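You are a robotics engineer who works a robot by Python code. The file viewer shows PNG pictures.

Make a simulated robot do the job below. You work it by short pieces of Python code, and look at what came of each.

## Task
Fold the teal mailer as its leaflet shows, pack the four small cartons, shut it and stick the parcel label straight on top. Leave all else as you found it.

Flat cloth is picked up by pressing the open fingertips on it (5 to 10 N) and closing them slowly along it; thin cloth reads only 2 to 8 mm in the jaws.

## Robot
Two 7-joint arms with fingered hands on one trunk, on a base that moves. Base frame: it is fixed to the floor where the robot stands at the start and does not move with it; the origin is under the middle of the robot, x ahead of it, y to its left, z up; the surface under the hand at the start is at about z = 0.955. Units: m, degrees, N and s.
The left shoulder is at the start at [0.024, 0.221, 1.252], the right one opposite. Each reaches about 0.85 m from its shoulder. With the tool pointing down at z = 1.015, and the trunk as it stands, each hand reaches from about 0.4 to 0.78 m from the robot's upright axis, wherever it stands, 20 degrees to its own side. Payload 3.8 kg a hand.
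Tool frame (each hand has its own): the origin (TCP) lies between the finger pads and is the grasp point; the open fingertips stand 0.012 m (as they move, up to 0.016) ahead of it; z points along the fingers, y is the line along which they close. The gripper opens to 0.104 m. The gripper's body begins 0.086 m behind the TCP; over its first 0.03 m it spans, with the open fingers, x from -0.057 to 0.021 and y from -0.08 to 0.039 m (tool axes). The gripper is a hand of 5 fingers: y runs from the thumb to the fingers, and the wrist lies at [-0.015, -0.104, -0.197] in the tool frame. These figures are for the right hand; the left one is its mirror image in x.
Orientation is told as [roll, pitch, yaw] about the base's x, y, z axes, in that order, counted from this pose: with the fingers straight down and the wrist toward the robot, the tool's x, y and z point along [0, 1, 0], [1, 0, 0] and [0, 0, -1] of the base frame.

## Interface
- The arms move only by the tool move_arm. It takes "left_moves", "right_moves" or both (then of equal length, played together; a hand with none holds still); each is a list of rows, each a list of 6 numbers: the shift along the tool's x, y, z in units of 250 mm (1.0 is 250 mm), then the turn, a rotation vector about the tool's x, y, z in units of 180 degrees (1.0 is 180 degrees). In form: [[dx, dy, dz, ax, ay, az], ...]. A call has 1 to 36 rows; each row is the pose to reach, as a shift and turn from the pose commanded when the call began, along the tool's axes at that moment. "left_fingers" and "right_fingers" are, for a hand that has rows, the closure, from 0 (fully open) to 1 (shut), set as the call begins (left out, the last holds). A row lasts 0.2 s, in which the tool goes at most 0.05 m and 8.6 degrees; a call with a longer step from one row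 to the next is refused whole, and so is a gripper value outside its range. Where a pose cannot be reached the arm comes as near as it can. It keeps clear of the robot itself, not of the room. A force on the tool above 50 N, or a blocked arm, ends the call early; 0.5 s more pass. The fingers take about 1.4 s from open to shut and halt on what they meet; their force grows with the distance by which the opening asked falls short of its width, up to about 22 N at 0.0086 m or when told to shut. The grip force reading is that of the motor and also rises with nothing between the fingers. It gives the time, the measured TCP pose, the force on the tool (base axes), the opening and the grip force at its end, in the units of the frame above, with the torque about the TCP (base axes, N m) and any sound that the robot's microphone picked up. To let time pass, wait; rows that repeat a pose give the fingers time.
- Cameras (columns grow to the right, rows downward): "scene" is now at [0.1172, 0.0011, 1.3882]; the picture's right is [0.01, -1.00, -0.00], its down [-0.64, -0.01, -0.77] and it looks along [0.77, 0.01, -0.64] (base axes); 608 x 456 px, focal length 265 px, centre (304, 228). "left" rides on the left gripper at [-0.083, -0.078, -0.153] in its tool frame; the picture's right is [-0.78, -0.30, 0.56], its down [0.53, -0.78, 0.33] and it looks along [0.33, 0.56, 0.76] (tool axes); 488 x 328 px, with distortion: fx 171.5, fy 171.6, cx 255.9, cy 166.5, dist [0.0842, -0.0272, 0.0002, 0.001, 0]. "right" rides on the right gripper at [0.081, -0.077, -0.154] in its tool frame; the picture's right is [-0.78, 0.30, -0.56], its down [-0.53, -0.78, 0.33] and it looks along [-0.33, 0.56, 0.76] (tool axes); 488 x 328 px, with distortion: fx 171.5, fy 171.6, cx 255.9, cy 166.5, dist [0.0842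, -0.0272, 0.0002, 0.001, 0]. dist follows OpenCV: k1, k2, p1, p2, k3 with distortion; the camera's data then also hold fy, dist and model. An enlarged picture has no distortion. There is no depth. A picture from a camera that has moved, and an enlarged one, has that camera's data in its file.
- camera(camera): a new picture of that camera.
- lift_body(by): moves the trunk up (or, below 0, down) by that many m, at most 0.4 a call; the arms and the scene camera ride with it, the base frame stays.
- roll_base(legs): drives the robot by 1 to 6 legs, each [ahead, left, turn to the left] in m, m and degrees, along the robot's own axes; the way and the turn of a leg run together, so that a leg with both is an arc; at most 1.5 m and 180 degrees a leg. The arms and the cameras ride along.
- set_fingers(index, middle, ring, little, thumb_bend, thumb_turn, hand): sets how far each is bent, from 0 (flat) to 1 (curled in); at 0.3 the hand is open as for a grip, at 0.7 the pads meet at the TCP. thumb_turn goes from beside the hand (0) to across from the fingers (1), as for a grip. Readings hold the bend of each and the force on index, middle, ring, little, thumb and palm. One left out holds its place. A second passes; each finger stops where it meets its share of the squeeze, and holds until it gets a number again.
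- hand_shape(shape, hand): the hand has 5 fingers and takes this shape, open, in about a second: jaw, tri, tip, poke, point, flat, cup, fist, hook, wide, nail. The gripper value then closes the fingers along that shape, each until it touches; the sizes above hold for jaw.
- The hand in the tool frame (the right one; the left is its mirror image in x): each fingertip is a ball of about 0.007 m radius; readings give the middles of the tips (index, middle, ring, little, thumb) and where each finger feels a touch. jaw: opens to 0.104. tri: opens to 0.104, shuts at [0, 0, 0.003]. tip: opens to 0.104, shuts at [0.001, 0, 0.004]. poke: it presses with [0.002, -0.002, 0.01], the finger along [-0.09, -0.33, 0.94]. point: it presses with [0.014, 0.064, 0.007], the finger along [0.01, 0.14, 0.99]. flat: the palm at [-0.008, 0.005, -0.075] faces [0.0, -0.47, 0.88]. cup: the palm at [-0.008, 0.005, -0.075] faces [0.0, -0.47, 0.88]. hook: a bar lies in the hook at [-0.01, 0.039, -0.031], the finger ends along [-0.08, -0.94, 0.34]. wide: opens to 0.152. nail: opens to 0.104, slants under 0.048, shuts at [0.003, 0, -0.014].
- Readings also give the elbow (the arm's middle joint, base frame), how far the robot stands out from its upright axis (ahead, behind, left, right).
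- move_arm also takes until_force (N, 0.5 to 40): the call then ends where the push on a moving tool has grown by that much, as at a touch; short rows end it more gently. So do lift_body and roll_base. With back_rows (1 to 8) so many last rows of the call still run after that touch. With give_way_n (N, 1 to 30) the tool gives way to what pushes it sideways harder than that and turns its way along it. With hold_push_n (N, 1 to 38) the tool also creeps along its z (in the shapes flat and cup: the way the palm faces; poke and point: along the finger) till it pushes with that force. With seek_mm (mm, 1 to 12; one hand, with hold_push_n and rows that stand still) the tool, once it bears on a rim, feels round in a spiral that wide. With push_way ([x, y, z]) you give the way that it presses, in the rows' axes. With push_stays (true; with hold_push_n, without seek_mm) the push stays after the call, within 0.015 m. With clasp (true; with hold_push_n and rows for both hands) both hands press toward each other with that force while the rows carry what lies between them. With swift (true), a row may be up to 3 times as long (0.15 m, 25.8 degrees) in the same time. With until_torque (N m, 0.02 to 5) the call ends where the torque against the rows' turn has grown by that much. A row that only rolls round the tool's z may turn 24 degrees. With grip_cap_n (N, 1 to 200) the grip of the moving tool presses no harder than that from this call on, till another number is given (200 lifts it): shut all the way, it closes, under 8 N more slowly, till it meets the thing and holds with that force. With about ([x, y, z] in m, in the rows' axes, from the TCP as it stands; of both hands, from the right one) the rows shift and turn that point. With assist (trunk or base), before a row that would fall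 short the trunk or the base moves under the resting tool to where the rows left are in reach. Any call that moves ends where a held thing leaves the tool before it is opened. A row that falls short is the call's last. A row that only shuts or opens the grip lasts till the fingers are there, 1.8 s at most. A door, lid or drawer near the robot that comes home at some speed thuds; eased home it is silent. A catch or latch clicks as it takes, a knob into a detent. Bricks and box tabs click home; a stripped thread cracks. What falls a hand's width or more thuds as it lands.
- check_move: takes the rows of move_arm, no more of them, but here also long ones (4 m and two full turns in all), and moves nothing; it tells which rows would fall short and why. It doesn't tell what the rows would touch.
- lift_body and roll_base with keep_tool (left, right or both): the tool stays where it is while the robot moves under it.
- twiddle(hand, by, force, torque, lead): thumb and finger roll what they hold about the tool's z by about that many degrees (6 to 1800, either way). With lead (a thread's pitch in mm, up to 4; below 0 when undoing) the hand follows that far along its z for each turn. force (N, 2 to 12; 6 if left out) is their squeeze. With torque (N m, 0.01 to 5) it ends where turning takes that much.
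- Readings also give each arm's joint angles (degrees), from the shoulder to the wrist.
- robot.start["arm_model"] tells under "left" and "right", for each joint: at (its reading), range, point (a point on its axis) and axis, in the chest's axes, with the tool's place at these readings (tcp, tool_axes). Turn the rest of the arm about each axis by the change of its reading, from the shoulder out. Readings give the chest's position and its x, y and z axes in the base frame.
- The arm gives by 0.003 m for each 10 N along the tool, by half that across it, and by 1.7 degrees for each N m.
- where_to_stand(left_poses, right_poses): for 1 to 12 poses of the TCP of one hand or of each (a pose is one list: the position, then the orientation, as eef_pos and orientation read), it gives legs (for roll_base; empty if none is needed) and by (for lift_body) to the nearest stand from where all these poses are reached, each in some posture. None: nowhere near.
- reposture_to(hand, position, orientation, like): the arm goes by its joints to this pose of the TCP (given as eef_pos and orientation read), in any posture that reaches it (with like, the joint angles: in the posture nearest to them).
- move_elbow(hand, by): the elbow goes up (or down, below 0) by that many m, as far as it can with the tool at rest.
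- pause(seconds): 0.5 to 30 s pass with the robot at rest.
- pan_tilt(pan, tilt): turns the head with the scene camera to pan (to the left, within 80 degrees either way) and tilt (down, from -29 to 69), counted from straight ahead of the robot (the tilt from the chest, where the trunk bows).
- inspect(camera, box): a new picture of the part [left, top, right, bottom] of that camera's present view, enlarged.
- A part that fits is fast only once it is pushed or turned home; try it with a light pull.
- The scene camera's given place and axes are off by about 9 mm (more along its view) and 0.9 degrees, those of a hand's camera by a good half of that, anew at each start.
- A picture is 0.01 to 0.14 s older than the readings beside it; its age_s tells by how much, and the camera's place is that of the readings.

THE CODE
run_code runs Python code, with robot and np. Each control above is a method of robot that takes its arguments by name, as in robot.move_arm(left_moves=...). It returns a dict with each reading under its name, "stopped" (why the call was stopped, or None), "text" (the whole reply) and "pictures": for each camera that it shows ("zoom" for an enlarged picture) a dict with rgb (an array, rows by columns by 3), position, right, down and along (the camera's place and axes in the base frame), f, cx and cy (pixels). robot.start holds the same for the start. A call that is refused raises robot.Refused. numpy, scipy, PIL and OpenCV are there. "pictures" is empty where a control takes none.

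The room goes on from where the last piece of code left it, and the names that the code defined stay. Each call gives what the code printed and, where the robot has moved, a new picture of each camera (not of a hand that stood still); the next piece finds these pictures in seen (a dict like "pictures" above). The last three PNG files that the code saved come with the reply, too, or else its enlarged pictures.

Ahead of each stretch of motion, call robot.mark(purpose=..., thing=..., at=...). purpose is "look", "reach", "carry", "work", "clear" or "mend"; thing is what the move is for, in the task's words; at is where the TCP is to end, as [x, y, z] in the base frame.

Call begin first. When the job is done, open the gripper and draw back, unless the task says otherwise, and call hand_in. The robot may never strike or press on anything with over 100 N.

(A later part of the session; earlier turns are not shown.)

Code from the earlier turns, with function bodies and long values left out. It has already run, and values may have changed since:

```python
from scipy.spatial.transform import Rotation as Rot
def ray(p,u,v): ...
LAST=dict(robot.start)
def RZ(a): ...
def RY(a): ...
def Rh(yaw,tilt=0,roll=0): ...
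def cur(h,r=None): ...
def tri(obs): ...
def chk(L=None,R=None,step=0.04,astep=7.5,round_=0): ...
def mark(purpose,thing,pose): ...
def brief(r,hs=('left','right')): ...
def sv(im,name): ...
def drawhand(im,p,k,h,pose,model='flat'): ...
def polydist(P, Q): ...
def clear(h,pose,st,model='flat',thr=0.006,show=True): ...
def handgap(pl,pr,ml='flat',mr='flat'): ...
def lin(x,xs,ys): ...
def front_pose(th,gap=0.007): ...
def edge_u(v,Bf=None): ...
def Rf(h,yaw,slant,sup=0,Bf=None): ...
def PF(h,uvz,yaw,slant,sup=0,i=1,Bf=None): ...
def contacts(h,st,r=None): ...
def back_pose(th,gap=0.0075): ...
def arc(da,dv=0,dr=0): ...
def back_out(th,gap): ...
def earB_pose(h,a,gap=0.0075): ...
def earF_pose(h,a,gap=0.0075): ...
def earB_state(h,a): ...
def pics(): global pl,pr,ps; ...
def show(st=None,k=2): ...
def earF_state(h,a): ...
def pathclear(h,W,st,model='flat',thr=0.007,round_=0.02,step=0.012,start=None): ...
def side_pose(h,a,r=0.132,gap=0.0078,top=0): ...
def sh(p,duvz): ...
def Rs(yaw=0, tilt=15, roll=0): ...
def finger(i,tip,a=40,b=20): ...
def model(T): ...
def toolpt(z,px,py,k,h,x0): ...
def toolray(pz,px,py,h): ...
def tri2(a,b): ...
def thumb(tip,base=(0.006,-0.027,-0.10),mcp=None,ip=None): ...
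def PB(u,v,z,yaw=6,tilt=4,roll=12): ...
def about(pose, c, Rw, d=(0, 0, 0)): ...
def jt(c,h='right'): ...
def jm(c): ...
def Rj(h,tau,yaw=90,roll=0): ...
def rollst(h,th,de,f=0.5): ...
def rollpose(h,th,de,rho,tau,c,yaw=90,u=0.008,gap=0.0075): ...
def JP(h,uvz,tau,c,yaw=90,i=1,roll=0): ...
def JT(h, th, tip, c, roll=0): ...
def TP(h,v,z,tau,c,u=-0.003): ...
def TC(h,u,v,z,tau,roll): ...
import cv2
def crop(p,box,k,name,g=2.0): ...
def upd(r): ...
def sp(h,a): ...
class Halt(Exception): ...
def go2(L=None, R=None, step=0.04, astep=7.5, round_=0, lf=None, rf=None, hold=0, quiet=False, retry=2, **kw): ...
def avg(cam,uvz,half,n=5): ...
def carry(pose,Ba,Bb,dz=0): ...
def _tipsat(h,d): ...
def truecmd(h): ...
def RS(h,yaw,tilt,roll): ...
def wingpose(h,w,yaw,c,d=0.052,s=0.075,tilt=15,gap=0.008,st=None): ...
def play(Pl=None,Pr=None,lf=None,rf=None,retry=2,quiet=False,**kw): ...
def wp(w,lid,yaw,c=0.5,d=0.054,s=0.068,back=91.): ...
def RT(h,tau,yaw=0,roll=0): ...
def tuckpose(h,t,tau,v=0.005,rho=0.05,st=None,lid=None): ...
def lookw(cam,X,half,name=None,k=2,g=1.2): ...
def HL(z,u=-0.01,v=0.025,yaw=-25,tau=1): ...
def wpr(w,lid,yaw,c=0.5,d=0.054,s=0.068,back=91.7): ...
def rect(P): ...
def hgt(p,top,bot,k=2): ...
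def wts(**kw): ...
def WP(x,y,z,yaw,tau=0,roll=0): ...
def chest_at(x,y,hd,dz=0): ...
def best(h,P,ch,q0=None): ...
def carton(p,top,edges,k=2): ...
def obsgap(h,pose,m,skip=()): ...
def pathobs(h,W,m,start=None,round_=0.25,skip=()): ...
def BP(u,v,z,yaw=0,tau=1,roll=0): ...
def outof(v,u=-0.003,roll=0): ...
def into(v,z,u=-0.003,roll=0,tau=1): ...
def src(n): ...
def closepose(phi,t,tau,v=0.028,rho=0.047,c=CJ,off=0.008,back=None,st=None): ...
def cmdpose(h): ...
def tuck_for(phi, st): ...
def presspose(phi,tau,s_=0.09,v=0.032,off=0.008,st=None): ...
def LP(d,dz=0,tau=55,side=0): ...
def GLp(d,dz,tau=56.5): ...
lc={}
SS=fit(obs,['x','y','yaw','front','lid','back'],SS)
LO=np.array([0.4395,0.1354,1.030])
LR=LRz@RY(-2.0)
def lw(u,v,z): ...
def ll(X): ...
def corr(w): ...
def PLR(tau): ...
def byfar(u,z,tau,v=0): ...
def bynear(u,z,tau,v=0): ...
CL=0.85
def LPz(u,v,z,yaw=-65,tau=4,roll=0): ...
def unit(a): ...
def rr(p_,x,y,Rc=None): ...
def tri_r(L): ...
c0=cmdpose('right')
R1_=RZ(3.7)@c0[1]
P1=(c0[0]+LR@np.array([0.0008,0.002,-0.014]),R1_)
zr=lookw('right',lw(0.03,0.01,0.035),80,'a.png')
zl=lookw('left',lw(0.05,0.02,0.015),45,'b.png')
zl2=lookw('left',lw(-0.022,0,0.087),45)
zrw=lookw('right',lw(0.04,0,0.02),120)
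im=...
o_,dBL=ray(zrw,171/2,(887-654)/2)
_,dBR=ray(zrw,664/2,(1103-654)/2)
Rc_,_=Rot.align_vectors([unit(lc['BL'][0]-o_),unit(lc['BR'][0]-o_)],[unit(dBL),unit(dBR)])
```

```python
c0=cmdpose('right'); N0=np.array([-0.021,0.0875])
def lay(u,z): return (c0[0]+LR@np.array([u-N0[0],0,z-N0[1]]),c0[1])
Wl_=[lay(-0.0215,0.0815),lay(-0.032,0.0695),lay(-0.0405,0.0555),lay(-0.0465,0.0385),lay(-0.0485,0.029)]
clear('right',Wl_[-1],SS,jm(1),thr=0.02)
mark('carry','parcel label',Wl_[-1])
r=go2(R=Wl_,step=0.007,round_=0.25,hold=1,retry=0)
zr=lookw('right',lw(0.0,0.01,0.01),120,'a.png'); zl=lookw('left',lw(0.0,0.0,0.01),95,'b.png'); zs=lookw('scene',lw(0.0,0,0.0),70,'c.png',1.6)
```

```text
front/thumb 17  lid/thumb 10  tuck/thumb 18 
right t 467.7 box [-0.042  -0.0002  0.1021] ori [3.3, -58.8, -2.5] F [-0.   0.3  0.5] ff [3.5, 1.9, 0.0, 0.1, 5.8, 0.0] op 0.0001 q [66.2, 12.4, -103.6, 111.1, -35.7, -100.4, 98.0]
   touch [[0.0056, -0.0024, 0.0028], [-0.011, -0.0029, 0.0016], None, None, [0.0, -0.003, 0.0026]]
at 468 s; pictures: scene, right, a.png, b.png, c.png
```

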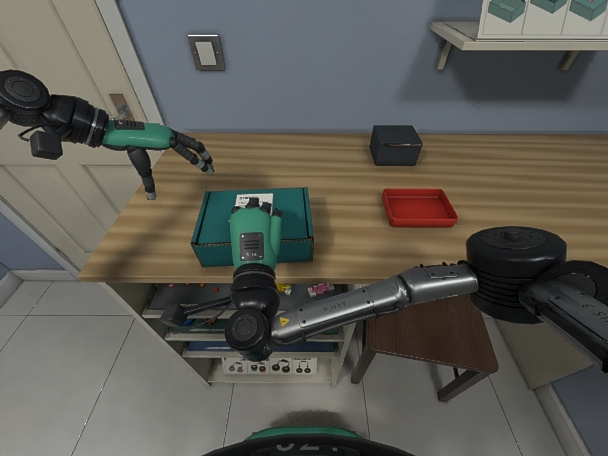

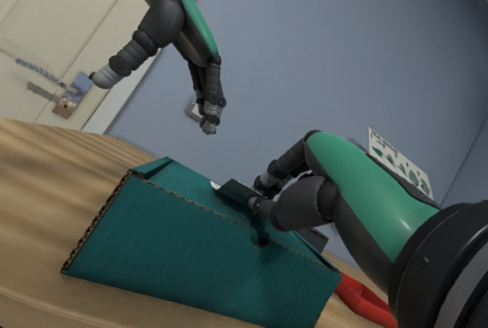

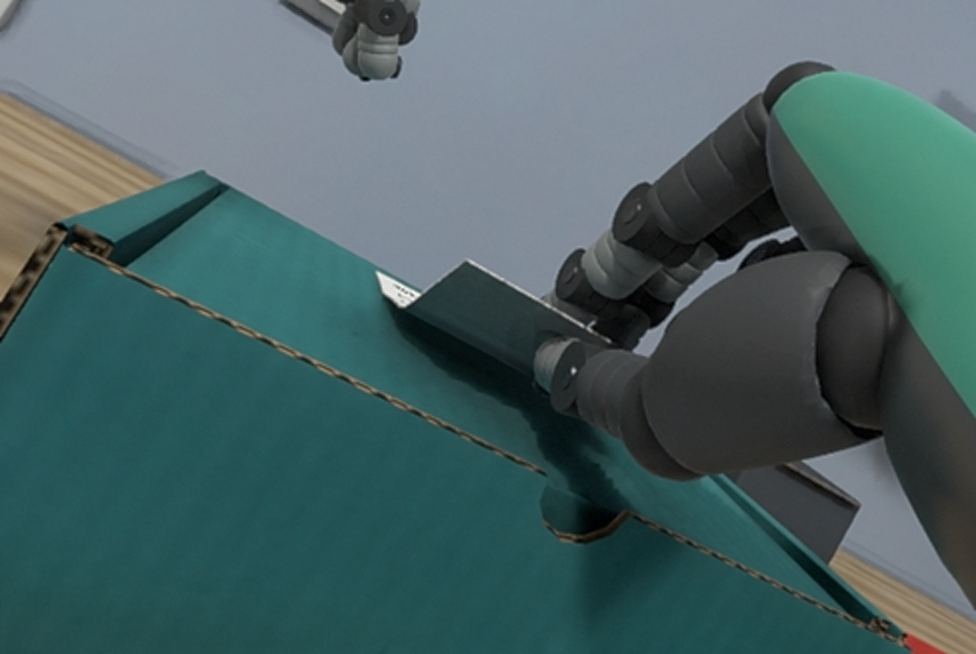

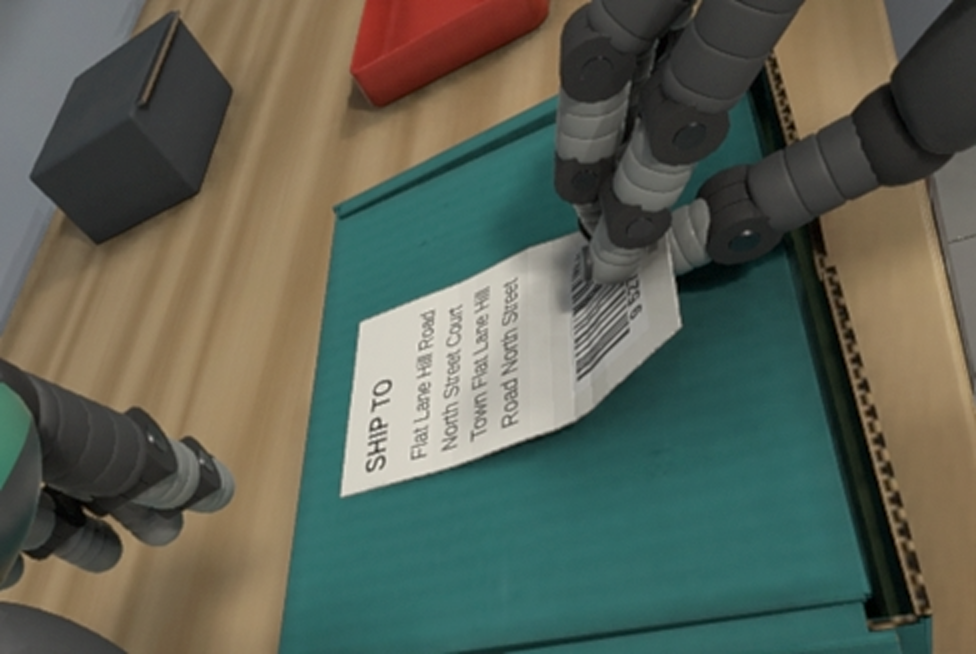

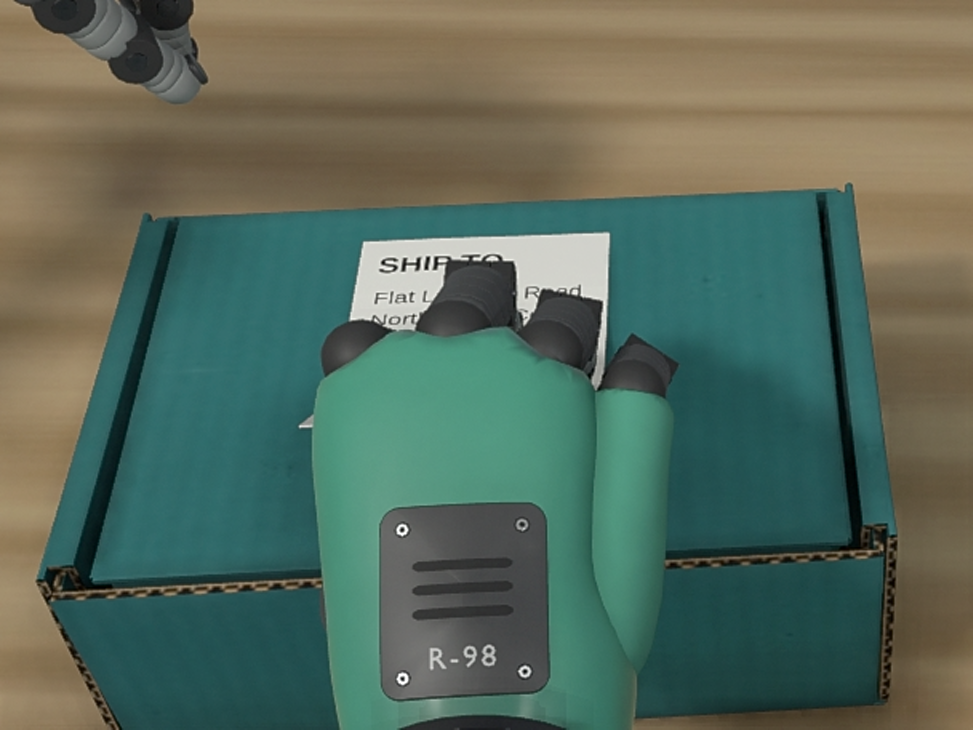

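```python
for nm_,a_,b_ in [('FL',(364,241),(341,496)),('FR',(609,233),(360,323)),('NL',(299,427),(681,326))]:
    X,e_=tri([(zs,a_[0]/1.6,a_[1]/1.6),(zl,b_[0]/2,b_[1]/2)]); print(nm_,ll(X).round(4),e_)
def LPz(u,v,z,yaw=-65,tau=4,roll=0): return (lw(u,v,z),LR@Rh(yaw,tau,roll))
for yw_,ro in ((-65,0),(-65,8),(-55,8),(-45,8)):
    Lp_=LPz(0.03,0.0,0.011,yw_,2,ro); print(yw_,ro,[ll(Lp_[0]+Lp_[1]@t_).round(3).tolist() for t_ in jt(CL,'left')],handgap(Lp_,cur('right'),jm(CL),jm(1)))
```

```text
FL [0.0566 0.0416 0.0014] [0.0006, 0.0006]
FR [ 0.0563 -0.0345  0.0007] [0.0006, 0.0006]
NL [-0.0501  0.0422  0.0319] [0.0007, 0.0007]
-65 0 [[0.031, -0.016, 0.008], [0.046, -0.009, 0.008], [0.061, -0.003, 0.012], [0.075, 0.003, 0.025], [0.023, 0.014, 0.008]] (0.037, 'thumb', 'index')
-65 8 [[0.031, -0.016, 0.007], [0.047, -0.009, 0.009], [0.061, -0.003, 0.015], [0.073, 0.002, 0.03], [0.024, 0.014, 0.008]] (0.03, 'thumb', 'index')
-55 8 [[0.034, -0.015, 0.007], [0.048, -0.006, 0.009], [0.061, 0.002, 0.015], [0.072, 0.009, 0.03], [0.021, 0.013, 0.008]] (0.027, 'cam', 'palm')
-45 8 [[0.037, -0.014, 0.007], [0.049, -0.003, 0.009], [0.06, 0.008, 0.015], [0.07, 0.016, 0.03], [0.019, 0.011, 0.008]] (0.023, 'cam', 'palm')
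at 468 s; pictures: none, as the robot has not moved
```

```python
YW=-82
Lpre=LPz(0.036,0.0035,0.0145,YW,1)
Wl=[LPz(0.034,0.06,0.052,-74,6),LPz(0.036,0.008,0.032,YW,1),Lpre]
print(handgap(Lpre,cur('right'),jm(CL),jm(1))); chk(Wl,None,round_=0.3)
mark('reach','parcel label',Lpre)
r=go2(L=Wl,step=0.018,round_=0.3,lf=CL)
assert np.linalg.norm(LAST['left_wrist_force'])<4
mark('work','parcel label',LPz(0.036,0.0035,0.010,YW,1))
r=upd(robot.move_arm(left_moves=[[0,0,0,0,0,0]]*6,hold_push_n=9,push_stays=True)); brief(r); print(r.get('stopped'),r.get('heard'))
p,R=cur('left'); print([None if t_ is None else ll(p+R@np.array(t_)).round(4).tolist() for t_ in r.get('left_touch') or []])
zl=lookw('left',lw(0.0,0.0,0.01),130,'b.png'); zs=lookw('scene',lw(0.0,0,0.0),70,'c.png',1.6)
```

```text
(0.05, 'thumb', 'index')
4 rows: every row is in reach
left fingertips at the last pose, as now bent (base frame): [[0.476, 0.081, 1.044], [0.494, 0.081, 1.044], [0.51, 0.084, 1.048], [0.525, 0.088, 1.068], [0.467, 0.198, 1.044]]
left t 470.0 box [0.034  0.002  0.0913] ori [2.1, -1.4, -82.7] F [-0.1 -0.   0.3] ff [0.0, 0.1, 0.1, 0.0, 0.6, 0.0] op 0.0165 q [75.8, 43.7, -70.4, 87.5, 100.6, -66.0, -41.7]
   touch [None, None, None, None, [-0.0041, -0.018, 0.0119]]
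left t 471.6 box [0.0345 0.0038 0.0897] ori [2.1, -1.3, -82.7] F [-1.4 -0.6  8.2] ff [0.0, 0.0, 0.0, 0.0, 8.4, 0.0] op 0.0165 q [75.6, 43.6, -70.4, 87.4, 100.3, -66.0, -41.7]
   touch [None, None, None, None, [-0.0046, -0.0194, 0.0122]]
right t 471.6 box [-0.0425 -0.0002  0.1021] ori [3.1, -58.9, -2.7] F [1.1 0.6 0. ] ff [3.6, 2.0, 0.0, 0.1, 5.6, 0.0] op 0.0001 q [66.1, 12.4, -103.7, 111.0, -35.8, -100.3, 98.2]
   touch [[0.0058, -0.0037, 0.0039], [-0.011, -0.0034, 0.0032], None, None, [-0.0001, -0.0024, 0.004]]
None None
[None, None, None, None, [0.0284, 0.0226, 0.0009]]
at 472 s; pictures: scene, left, b.png, c.png
```

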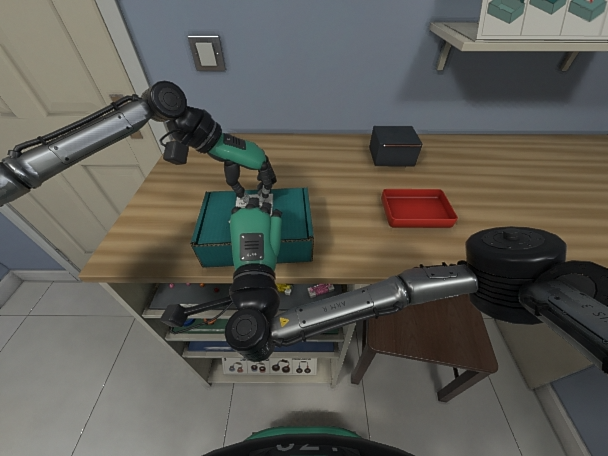

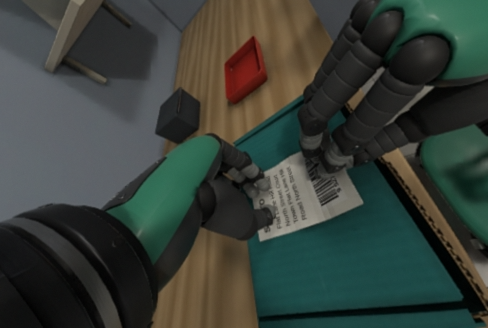

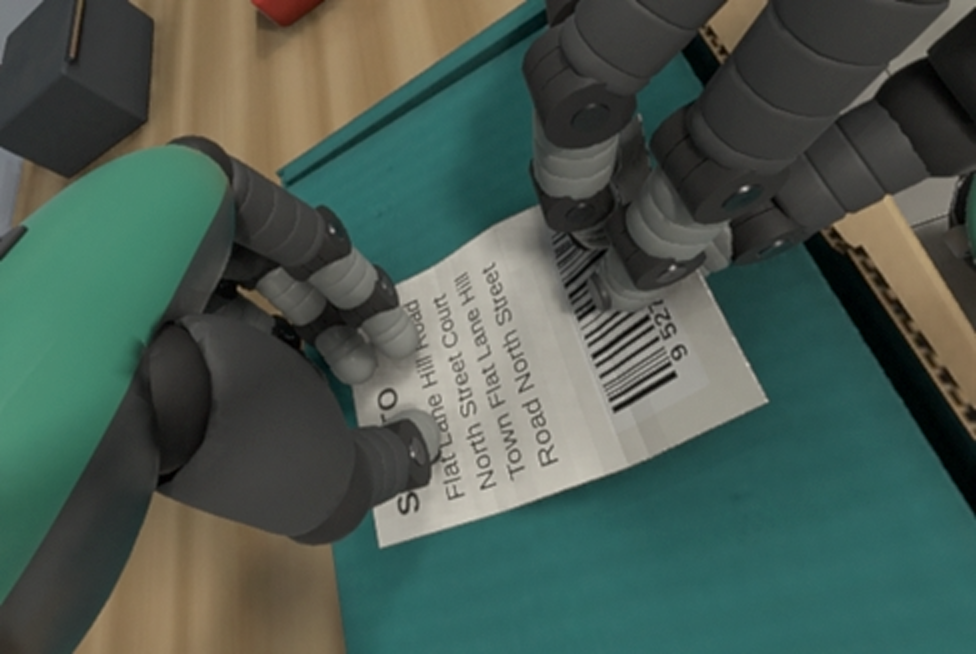

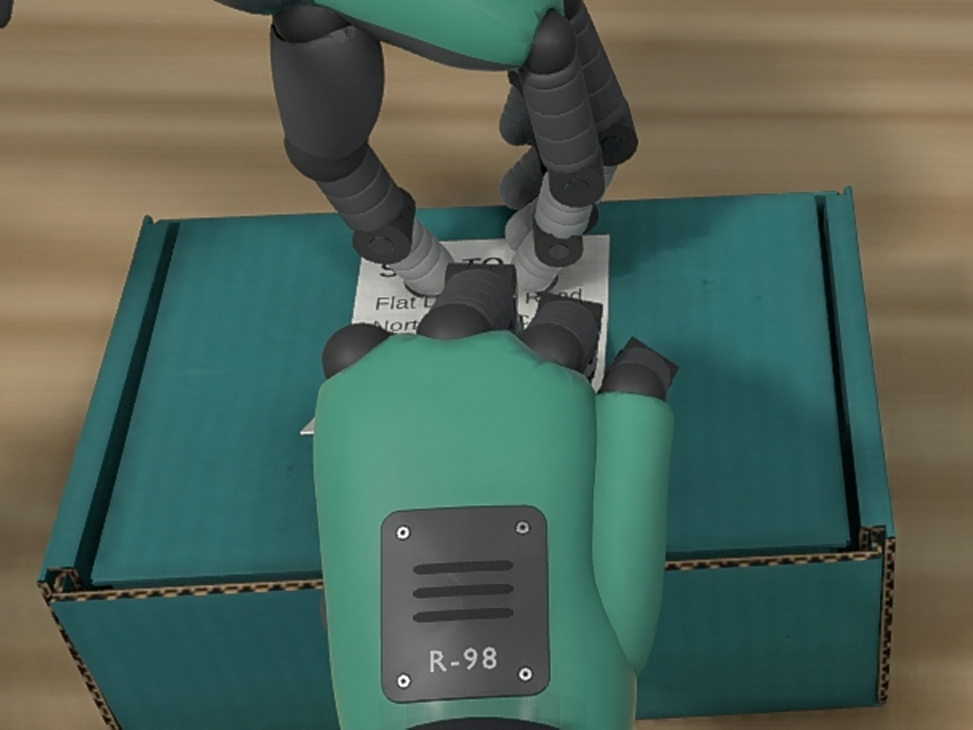

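```python
c0=cmdpose('right'); zt=c0[1][:,2]
Wo=[(c0[0]+np.array([0,0,0.002]),c0[1]),(c0[0]-zt*0.012+np.array([0,0,0.002]),c0[1]),(c0[0]-zt*0.036+np.array([0,0,0.0]),c0[1])]
chk(None,Wo)
mark('clear','parcel label',Wo[-1])
r=go2(R=[Wo[0]],rf=0.85,hold=2,grip_cap_n=200)
print(LAST['right_finger forces'],LAST['right_opening'])
assert max(LAST['right_finger forces'])<1.0
r=go2(R=Wo[1:],step=0.009); brief(r)
zr=lookw('right',lw(-0.01,0.01,0.01),110,'a.png'); zl=lookw('left',lw(0.0,0.0,0.01),130,'b.png'); zs=lookw('scene',lw(0.0,0,0.0),70,'c.png',1.6)
```

```text
1 rows: every row is in reach
right fingertips at the last pose, as now bent (base frame): [[0.371, 0.144, 1.074], [0.371, 0.127, 1.074], [0.367, 0.11, 1.072], [0.357, 0.095, 1.08], [0.365, 0.139, 1.064]]
right t 472.7 box [-0.0417 -0.0002  0.1032] ori [3.2, -58.8, -2.6] F [ 2.5 -0.3 -0.3] ff [0.0, 0.1, 0.0, 0.1, 1.0, 0.0] op 0.0132 q [66.2, 12.4, -103.5, 111.0, -35.7, -100.2, 98.0]
   touch [None, None, None, None, [0.0011, -0.0126, 0.0002]]
[0.0, 0.1, 0.0, 0.1, 1.0, 0.0] 0.0132
Traceback (most recent call last):
  File "code261", line 7, in <module>
    assert max(LAST['right_finger forces'])<1.0
           ^^^^^^^^^^^^^^^^^^^^^^^^^^^^^^^^^^^^
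AssertionError
at 473 s; pictures: scene, right
```

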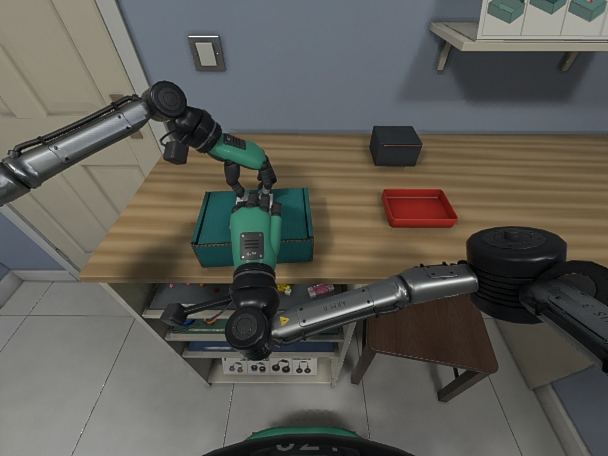

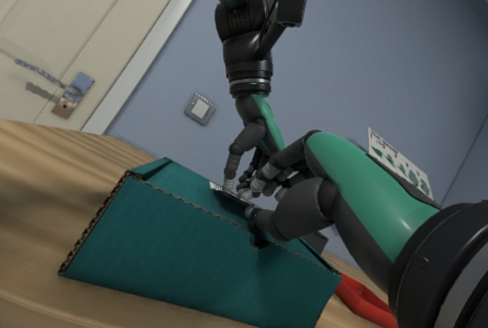

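```python
brief(LAST); print(LAST['right_fingertips'])
p,R=cur('right'); print(ll(p).round(4),ll(p+R@np.array(LAST['right_touch'][4])).round(4),ll(p+R@np.array(LAST['right_fingertips'][4])).round(4))
zr=lookw('right',lw(-0.035,0.01,0.012),60,'a.png'); zl=lookw('left',lw(-0.035,0.0,0.012),70,'b.png')
```

```text
left t 472.7 box [0.0347 0.0036 0.0898] ori [2.1, -1.3, -82.7] F [-0.8 -0.2  8.5] ff [0.0, 0.0, 0.0, 0.1, 9.3, 0.1] op 0.0167 q [75.6, 43.6, -70.3, 87.4, 100.3, -66.0, -41.7]
   touch [None, None, None, None, [-0.004, -0.0192, 0.0123]]
right t 472.7 box [-0.0417 -0.0002  0.1032] ori [3.2, -58.8, -2.6] F [ 2.5 -0.3 -0.3] ff [0.0, 0.1, 0.0, 0.1, 1.0, 0.0] op 0.0132 q [66.2, 12.4, -103.5, 111.0, -35.7, -100.2, 98.0]
   touch [None, None, None, None, [0.0011, -0.0126, 0.0002]]
[[0.0059, 0.0108, 0.0044], [-0.0109, 0.0128, 0.0044], [-0.0276, 0.0124, 0.0003], [-0.0424, 0.0154, -0.013], [-0.0004, -0.0192, 0.0025]]
[-0.0401  0.0022  0.0296] [-0.0469  0.0035  0.019 ] [-0.0485  0.0022  0.0122]
at 473 s; pictures: a.png, b.png
```

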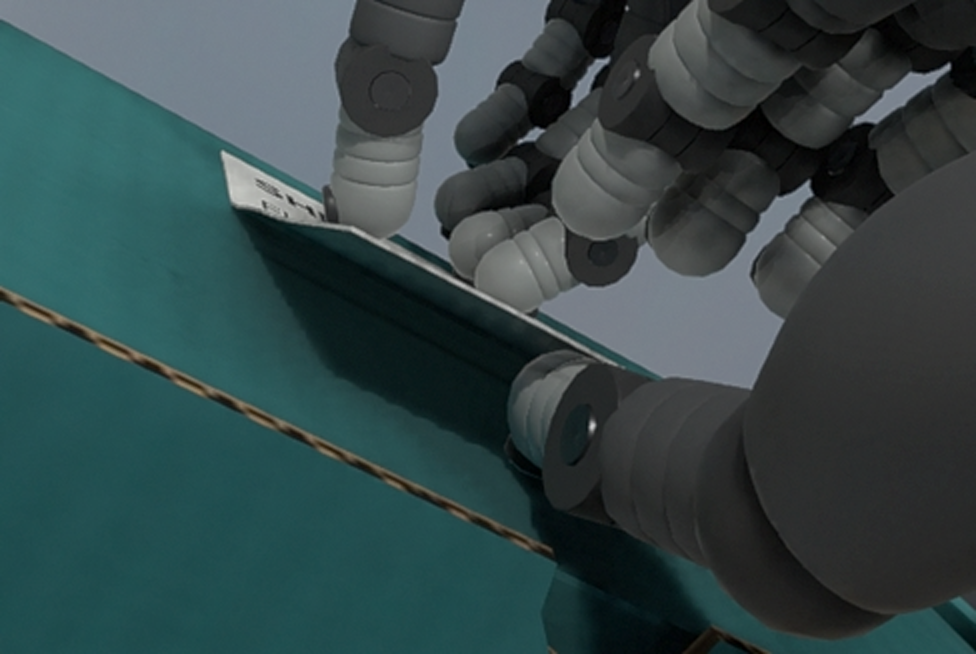

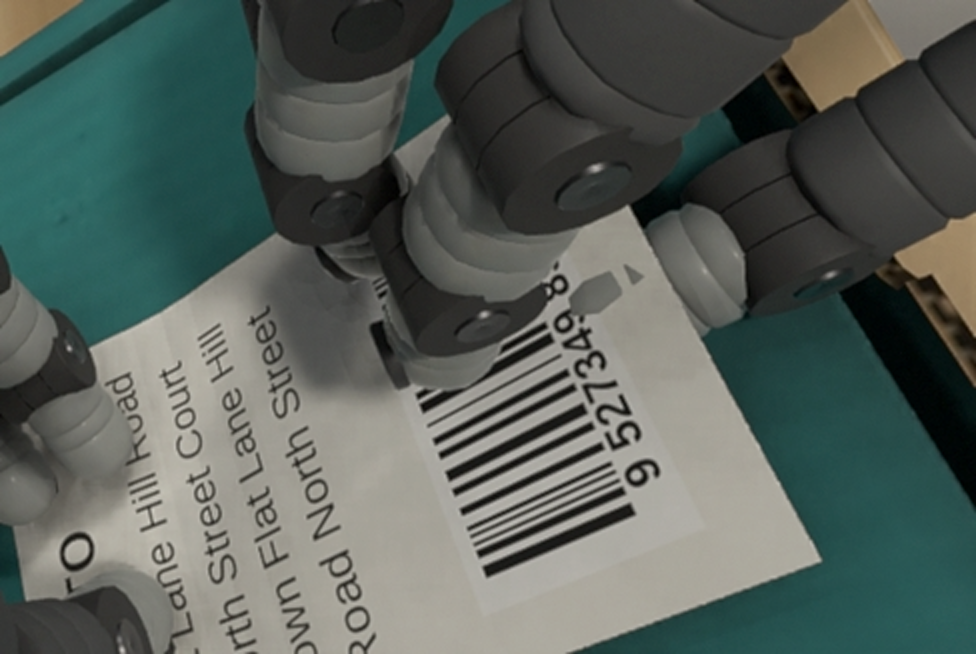

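```python
c0=cmdpose('right')
Wo=[(c0[0]+LR@np.array([-0.018,0,0.0]),c0[1]),(c0[0]+LR@np.array([-0.034,0,0.006]),c0[1])]
chk(None,Wo)
mark('clear','parcel label',Wo[-1])
r=go2(R=Wo,step=0.005,until_force=6,retry=1); brief(r)
zr=lookw('right',lw(-0.02,0.01,0.005),90,'a.png'); zl=lookw('left',lw(0.0,0.0,0.01),130,'b.png'); zs=lookw('scene',lw(0.0,0,0.0),70,'c.png',1.6)
```

```text
1 rows: every row is in reach
right fingertips at the last pose, as now bent (base frame): [[0.373, 0.145, 1.069], [0.374, 0.128, 1.072], [0.371, 0.111, 1.073], [0.361, 0.096, 1.081], [0.355, 0.14, 1.042]]
right t 475.8 box [-0.0759  0.001   0.1079] ori [3.1, -58.9, -2.6] F [-0.3 -0.3  0.1] ff [0.0, 0.0, 0.1, 0.1, 0.1, 0.0] op 0.0184 q [59.2, 12.9, -100.7, 115.7, -42.6, -102.1, 91.4]
left t 475.8 box [0.0342 0.0025 0.0901] ori [1.9, -1.3, -82.6] F [-3.7 -0.6  7.8] ff [0.0, 0.1, 0.1, 0.1, 8.6, 0.0] op 0.0166 q [75.7, 43.6, -70.3, 87.5, 100.4, -66.1, -41.5]
   touch [None, None, None, None, [-0.004, -0.0194, 0.0113]]
right t 475.8 box [-0.0759  0.001   0.1079] ori [3.1, -58.9, -2.6] F [-0.3 -0.3  0.1] ff [0.0, 0.0, 0.1, 0.1, 0.1, 0.0] op 0.0184 q [59.2, 12.9, -100.7, 115.7, -42.6, -102.1, 91.4]
at 476 s; pictures: scene, right, a.png, b.png, c.png
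```

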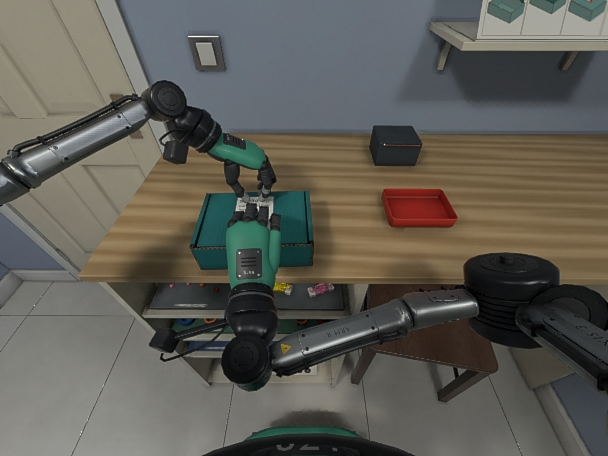

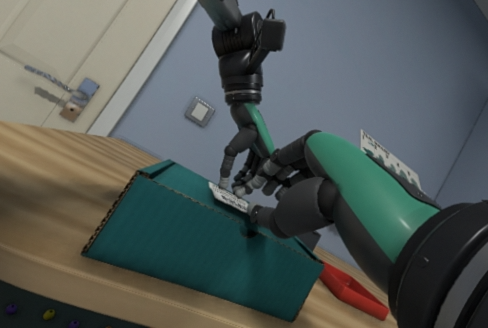

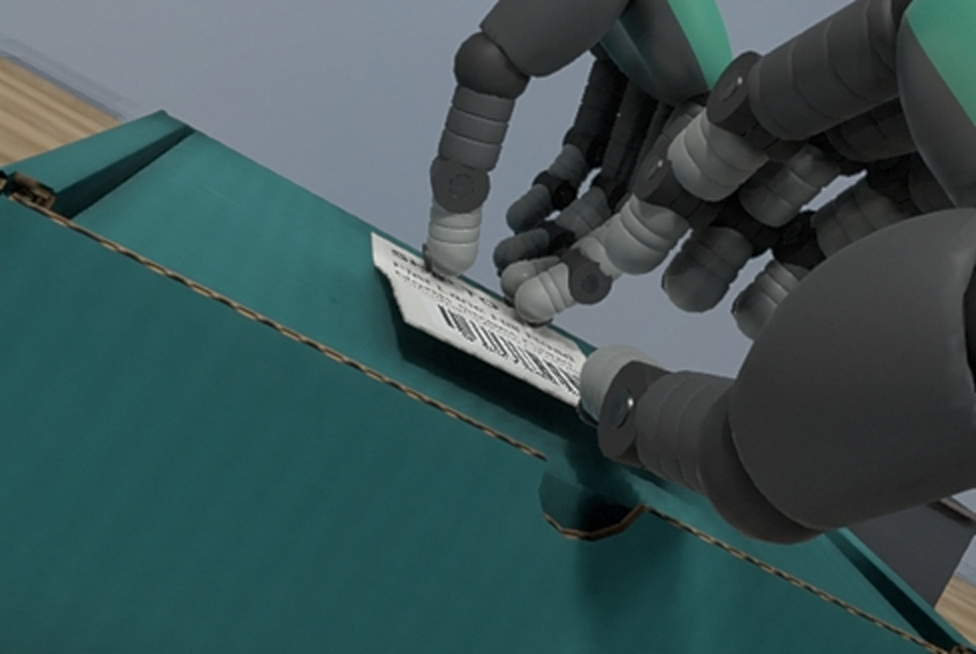

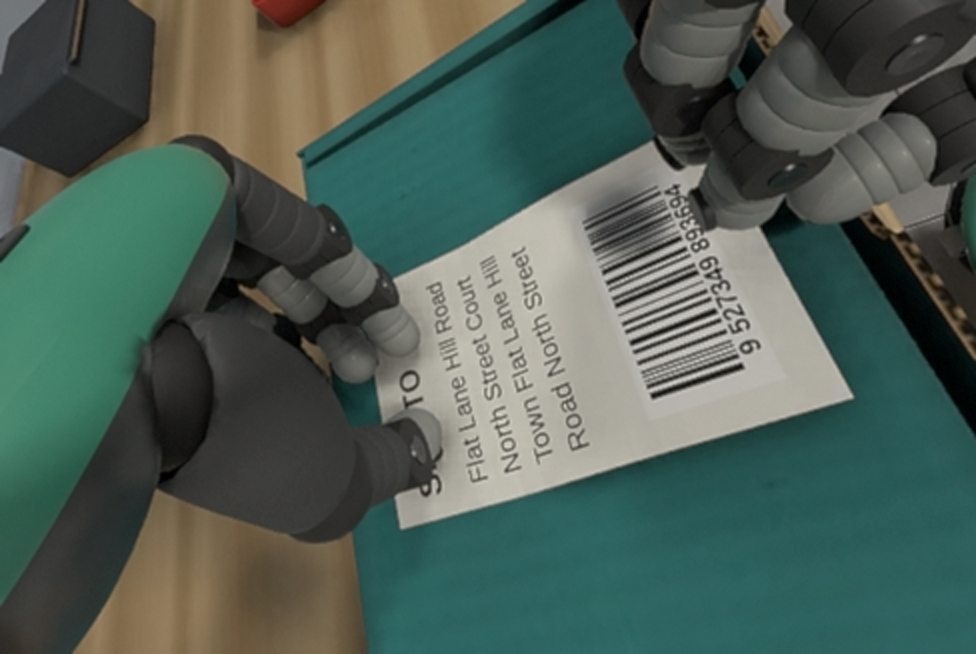

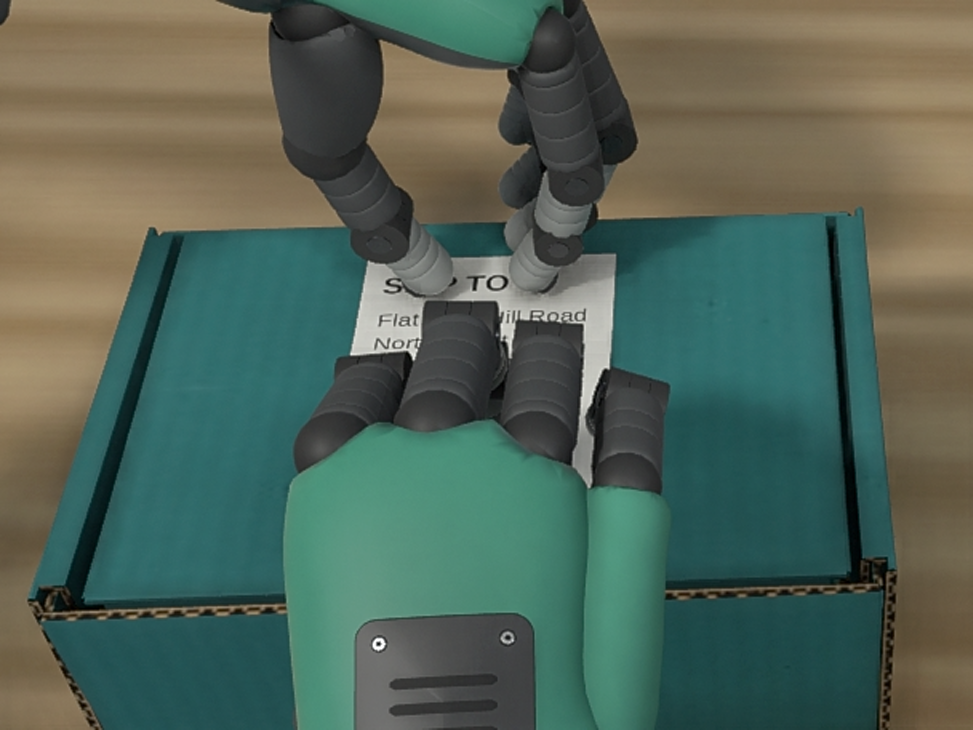

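```python
def hitlid(p_,x,y,k,dz=0):
    o,d=ray(p_,x/k,y/k); n_=LR[:,2]; return o+d*((LO+n_*dz-o)@n_/(d@n_))
cs={k_:ll(hitlid(zs,*xy,1.6)) for k_,xy in dict(BL=(185,236),BR=(826,216),FL=(84,600),FR=(849,577),lFL=(368,262),lFR=(616,254)).items()}
for k_,v_ in cs.items(): print(k_,v_.round(4))
c_=np.mean([cs[k_] for k_ in ('BL','BR','FL','FR')],0); w_=cs['BL']-cs['BR']+cs['FL']-cs['FR']; dyaw=np.degrees(np.arctan2(-w_[0],w_[1])); print(c_,dyaw)
LO=lw(c_[0],c_[1],0); LRz=RZ(-0.7+dyaw); LR=LRz@RY(-2.0)
SS=dict(SS,x=LO[0]-0.0028,y=LO[1],yaw=-0.7+dyaw)
print('label far',ll(hitlid(zs,368,262,1.6)).round(4),ll(hitlid(zs,616,254,1.6)).round(4))
print('left',ll(cur('left')[0]).round(4),'cmd',ll(cmdpose('left')[0]).round(4),'right',ll(cur('right')[0]).round(4)); print(LAST['left_fingertips'])
def holdpose(u,v,z,yaw,tau): R=LR@Rh(yaw,tau,0); return (lw(u,v,z)-R@jt(0.85)[4],R)
for u_,v_,yw_,ta_ in [(-0.04,-0.08,0,45),(-0.04,-0.08,20,45),(-0.04,-0.08,35,40),(-0.02,-0.08,35,40),(-0.045,-0.08,45,40)]:
    H_=holdpose(u_,v_,0.009,yw_,ta_)
    print(u_,v_,yw_,ta_,[handgap(LPz(uu,0.0035,0.012,YW,-2),H_,jm(cc),jm(0.85)) for uu,cc in ((0,0.85),(-0.045,0.85),(-0.045,0.6),(-0.02,0.6))]); clear('right',H_,SS,jm(0.85),thr=0.008); chk(None,[H_])
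```

```text
BL [0.0633 0.0985 0.    ]
BR [ 0.0596 -0.1029 -0.    ]
FL [-0.0799  0.1017  0.    ]
FR [-0.0856 -0.0993  0.    ]
lFL [0.0474 0.04   0.    ]
lFR [ 0.0461 -0.0366  0.    ]
[-0.0106 -0.0005  0.    ] -1.3304728773403043
label far [0.0571 0.0419 0.    ] [ 0.0575 -0.0347 -0.    ]
left [0.0459 0.0045 0.0139] cmd [0.0464 0.0053 0.0093] right [-0.0635  0.0033  0.0355]
[[-0.005, 0.0153, 0.0044], [0.0096, 0.0154, 0.0045], [0.027, 0.0149, -0.0003], [0.0429, 0.0183, -0.0125], [-0.0003, -0.0153, 0.0027]]
-0.04 -0.08 0 45 [(0.024, 'index', 'index'), (0.016, 'middle', 'index'), (0.008, 'middle', 'index'), (0.013, 'middle', 'index')]
    lid/thumb 0 [0.26, -0.08, -0.01]
3 rows: every row is in reach
right fingertips at the last pose, as now bent (base frame): [[0.408, 0.062, 1.059], [0.407, 0.045, 1.059], [0.404, 0.028, 1.061], [0.395, 0.013, 1.072], [0.386, 0.056, 1.038]]
-0.04 -0.08 20 45 [(0.021, 'index', 'index'), (0.009, 'middle', 'index'), (0.001, 'middle', 'index'), (0.007, 'index', 'index')]
    lid/thumb 0 [0.26, -0.08, -0.01]
3 rows: every row is in reach
right fingertips at the last pose, as now bent (base frame): [[0.405, 0.069, 1.059], [0.41, 0.053, 1.059], [0.413, 0.036, 1.062], [0.409, 0.019, 1.072], [0.386, 0.056, 1.038]]
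-0.04 -0.08 35 40 [(0.016, 'index', 'index'), (0.003, 'middle', 'index'), (-0.005, 'middle', 'index'), (0.002, 'index', 'index')]
    lid/thumb 0 [0.26, -0.08, -0.01]
5 rows: every row is in reach
right fingertips at the last pose, as now bent (base frame): [[0.402, 0.075, 1.057], [0.412, 0.06, 1.057], [0.419, 0.045, 1.06], [0.421, 0.028, 1.072], [0.386, 0.056, 1.038]]
-0.02 -0.08 35 40 [(0.008, 'index', 'index'), (0.011, 'ring', 'index'), (0.004, 'ring', 'index'), (-0.005, 'middle', 'index')]
    lid/thumb 0 [0.24, -0.08, -0.01]
5 rows: every row is in reach
right fingertips at the last pose, as now bent (base frame): [[0.422, 0.074, 1.057], [0.432, 0.06, 1.058], [0.439, 0.044, 1.061], [0.441, 0.028, 1.072], [0.406, 0.056, 1.039]]
-0.045 -0.08 45 40 [(0.018, 'index', 'middle'), (0.001, 'middle', 'index'), (-0.006, 'middle', 'index'), (0.003, 'index', 'index')]
    lid/thumb 0 [0.265, -0.08, -0.01]
7 rows: every row is in reach
right fingertips at the last pose, as now bent (base frame): [[0.394, 0.078, 1.056], [0.406, 0.065, 1.057], [0.415, 0.051, 1.06], [0.42, 0.035, 1.072], [0.381, 0.057, 1.038]]
at 476 s; pictures: scene
```

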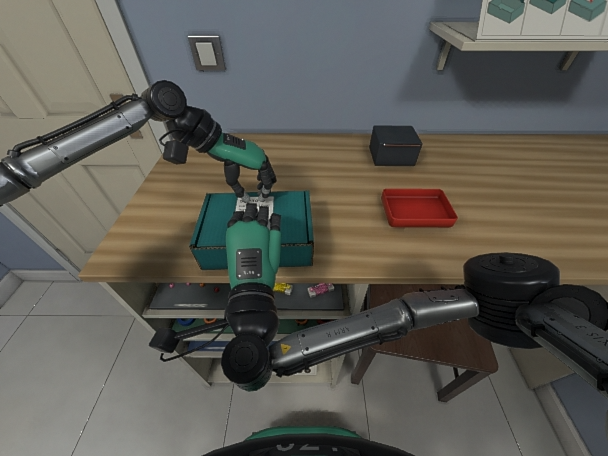

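```python
H_=holdpose(-0.043,-0.086,0.0135,0,45)
c0=cmdpose('right')
Wh=[holdpose(-0.068,-0.04,0.024,0,53),holdpose(-0.048,-0.082,0.024,0,46),H_]
pathclear('right',Wh,SS,jm(0.85),thr=0.004,round_=0.3); print(handgap(LPz(-0.047,-0.0075,0.012,YW,-2),H_,jm(0.85),jm(0.85)))
mark('reach','mailer (steady it)',H_)
r=go2(R=Wh,step=0.02,astep=5,round_=0.3)
assert np.linalg.norm(LAST['right_wrist_force'])<5
mark('work','mailer (steady it)',H_)
pw=(cmdpose('right')[1].T@np.array([0,0,-1.])).round(3).tolist()
r=upd(robot.move_arm(right_moves=[[0,0,0,0,0,0]]*6,hold_push_n=15,push_way=pw,push_stays=True)); brief(r); print(r.get('stopped'),r.get('heard'))
zr=lookw('right',lw(-0.0,0.0,0.005),110,'a.png'); zl=lookw('left',lw(0.0,0.0,0.01),130,'b.png'); zs=lookw('scene',lw(0.0,0,0.0),70,'c.png',1.6)
```

```text
(0.012, 'middle', 'index')
right t 477.3 box [-0.0455 -0.089   0.0992] ori [0.3, -47.0, -2.2] F [ 0.1  0.4 -0.2] ff [0.0, 0.0, 0.0, 0.0, 0.0, 0.0] op 0.0184 q [60.2, 30.6, -92.4, 126.9, -27.5, -94.4, 88.9]
left t 479.1 box [0.0333 0.0038 0.088 ] ori [2.3, -1.2, -82.5] F [0.6 1.2 7.4] ff [1.3, 0.0, 0.0, 0.1, 6.0, 0.0] op 0.0159 q [75.4, 43.6, -70.3, 87.2, 100.2, -65.9, -41.9]
   touch [[-0.0104, 0.011, 0.0109], None, None, None, [-0.0021, -0.0136, 0.0109]]
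right t 479.1 box [-0.046  -0.0878  0.0885] ori [0.8, -47.6, -2.6] F [-1.7 -2.1 15.5] ff [0.0, 0.0, 0.1, 0.0, 15.8, 0.0] op 0.016 q [58.7, 30.6, -93.4, 125.7, -30.0, -93.6, 90.4]
   touch [None, None, None, None, [0.0028, -0.0129, 0.0087]]
None None
at 479 s; pictures: scene, right, a.png, b.png, c.png
```

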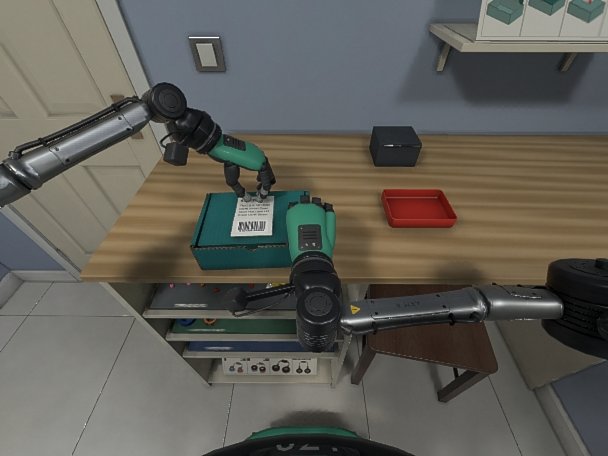

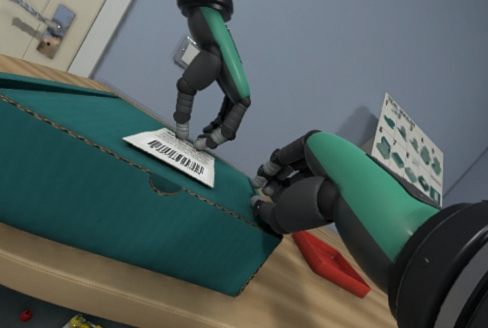

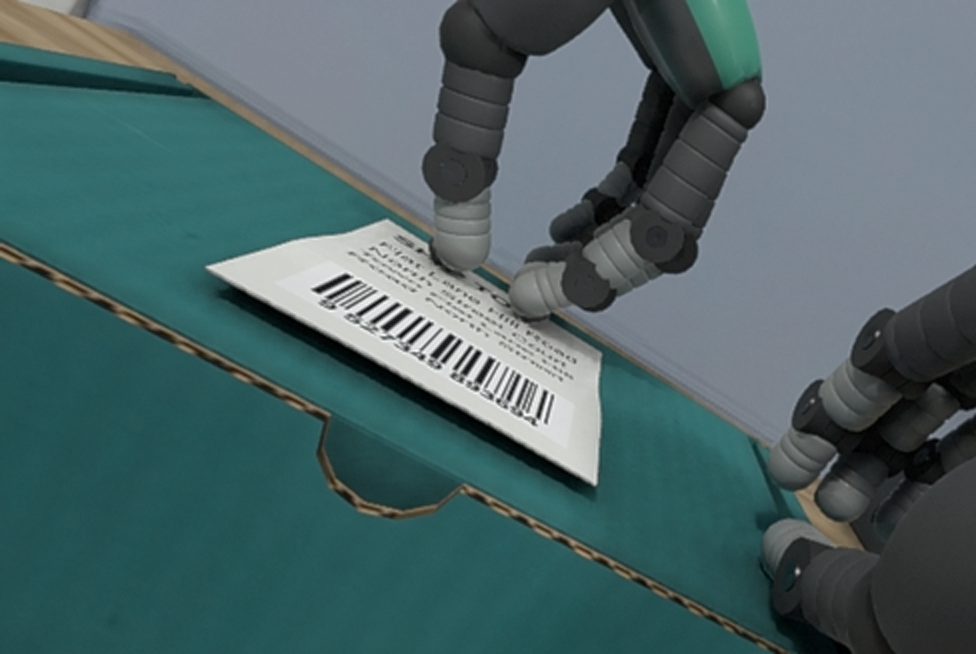

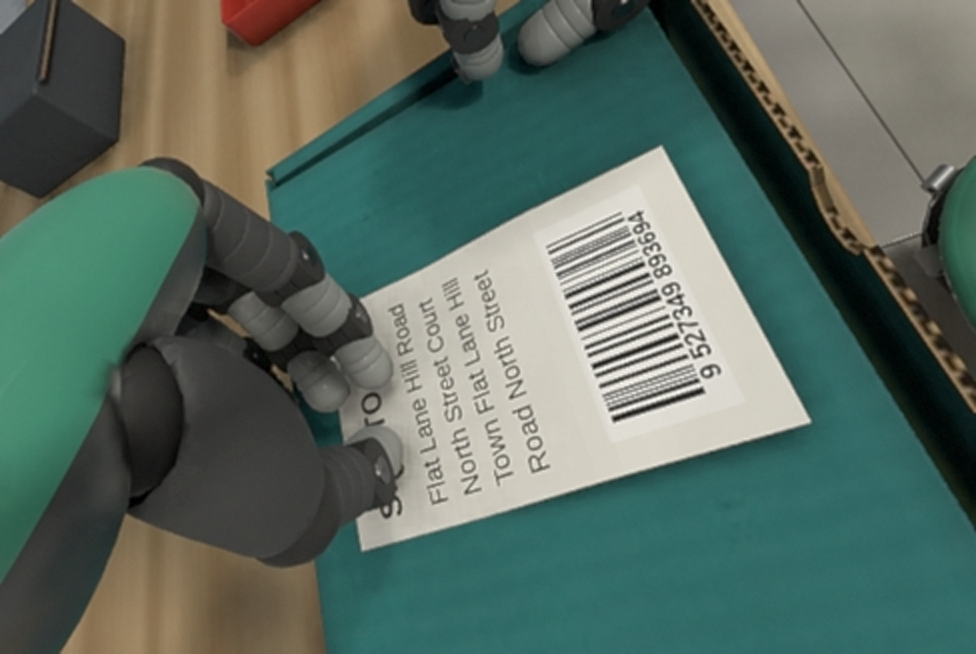

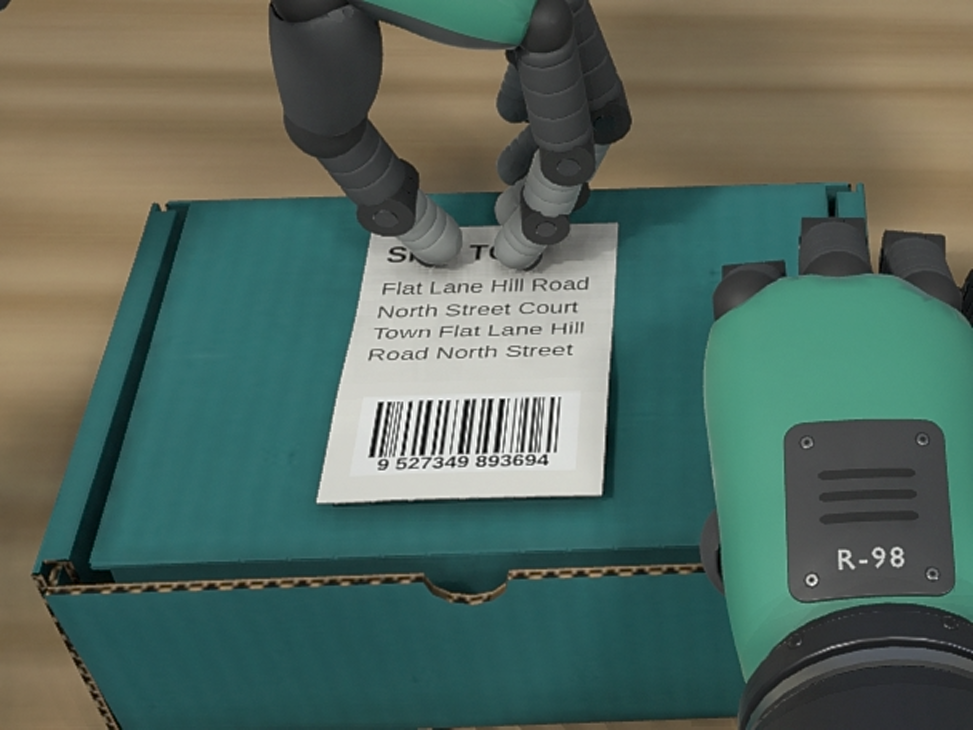

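```python
cl=cmdpose('left'); zc=ll(cl[0])[2]; print(ll(cl[0]).round(4))
Ws=[LPz(0.034,0.0095,zc+0.0005,YW-4,0),LPz(-0.044,0.0105,zc+0.0005,YW-6,0)]
mark('work','parcel label',Ws[-1])
r=go2(L=Ws,step=0.006,astep=2,hold_push_n=6,push_stays=True,retry=0); brief(r); print(r.get('heard'))
p,R=cur('left'); print([None if t_ is None else ll(p+R@np.array(t_)).round(4).tolist() for t_ in r.get('left_touch') or []])
zr=lookw('right',lw(-0.0,0.0,0.005),110,'a.png'); zl=lookw('left',lw(-0.03,0.0,0.01),130,'b.png'); zs=lookw('scene',lw(0.0,0,0.0),70,'c.png',1.6)
```

```text
[0.0463 0.005  0.0076]
left t 482.8 box [-0.0552  0.0082  0.0872] ori [2.1, -0.1, -89.9] F [ 2.2 -0.1  6.2] ff [2.4, 0.0, 0.0, 0.1, 3.8, 0.0] op 0.017 q [71.2, 54.2, -68.7, 107.6, 100.4, -66.2, -39.1]
   touch [[-0.0099, 0.0169, 0.0128], None, None, None, [-0.0024, -0.0193, 0.0121]]
left t 482.8 box [-0.0552  0.0082  0.0872] ori [2.1, -0.1, -89.9] F [ 2.2 -0.1  6.2] ff [2.4, 0.0, 0.0, 0.1, 3.8, 0.0] op 0.017 q [71.2, 54.2, -68.7, 107.6, 100.4, -66.2, -39.1]
   touch [[-0.0099, 0.0169, 0.0128], None, None, None, [-0.0024, -0.0193, 0.0121]]
right t 482.8 box [-0.0434 -0.0877  0.096 ] ori [0.6, -47.8, -2.6] F [ 0.5 -1.6 13.7] ff [0.0, 0.0, 0.0, 0.0, 13.8, 0.1] op 0.021 q [59.0, 30.6, -92.4, 126.3, -29.2, -93.8, 89.3]
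   touch [None, None, None, None, [0.0038, -0.0193, 0.0116]]
None
[[-0.0528, -0.0068, 0.0013], None, None, None, [-0.0467, 0.0296, 0.002]]
at 483 s; pictures: scene, right, left, a.png, b.png, c.png
```

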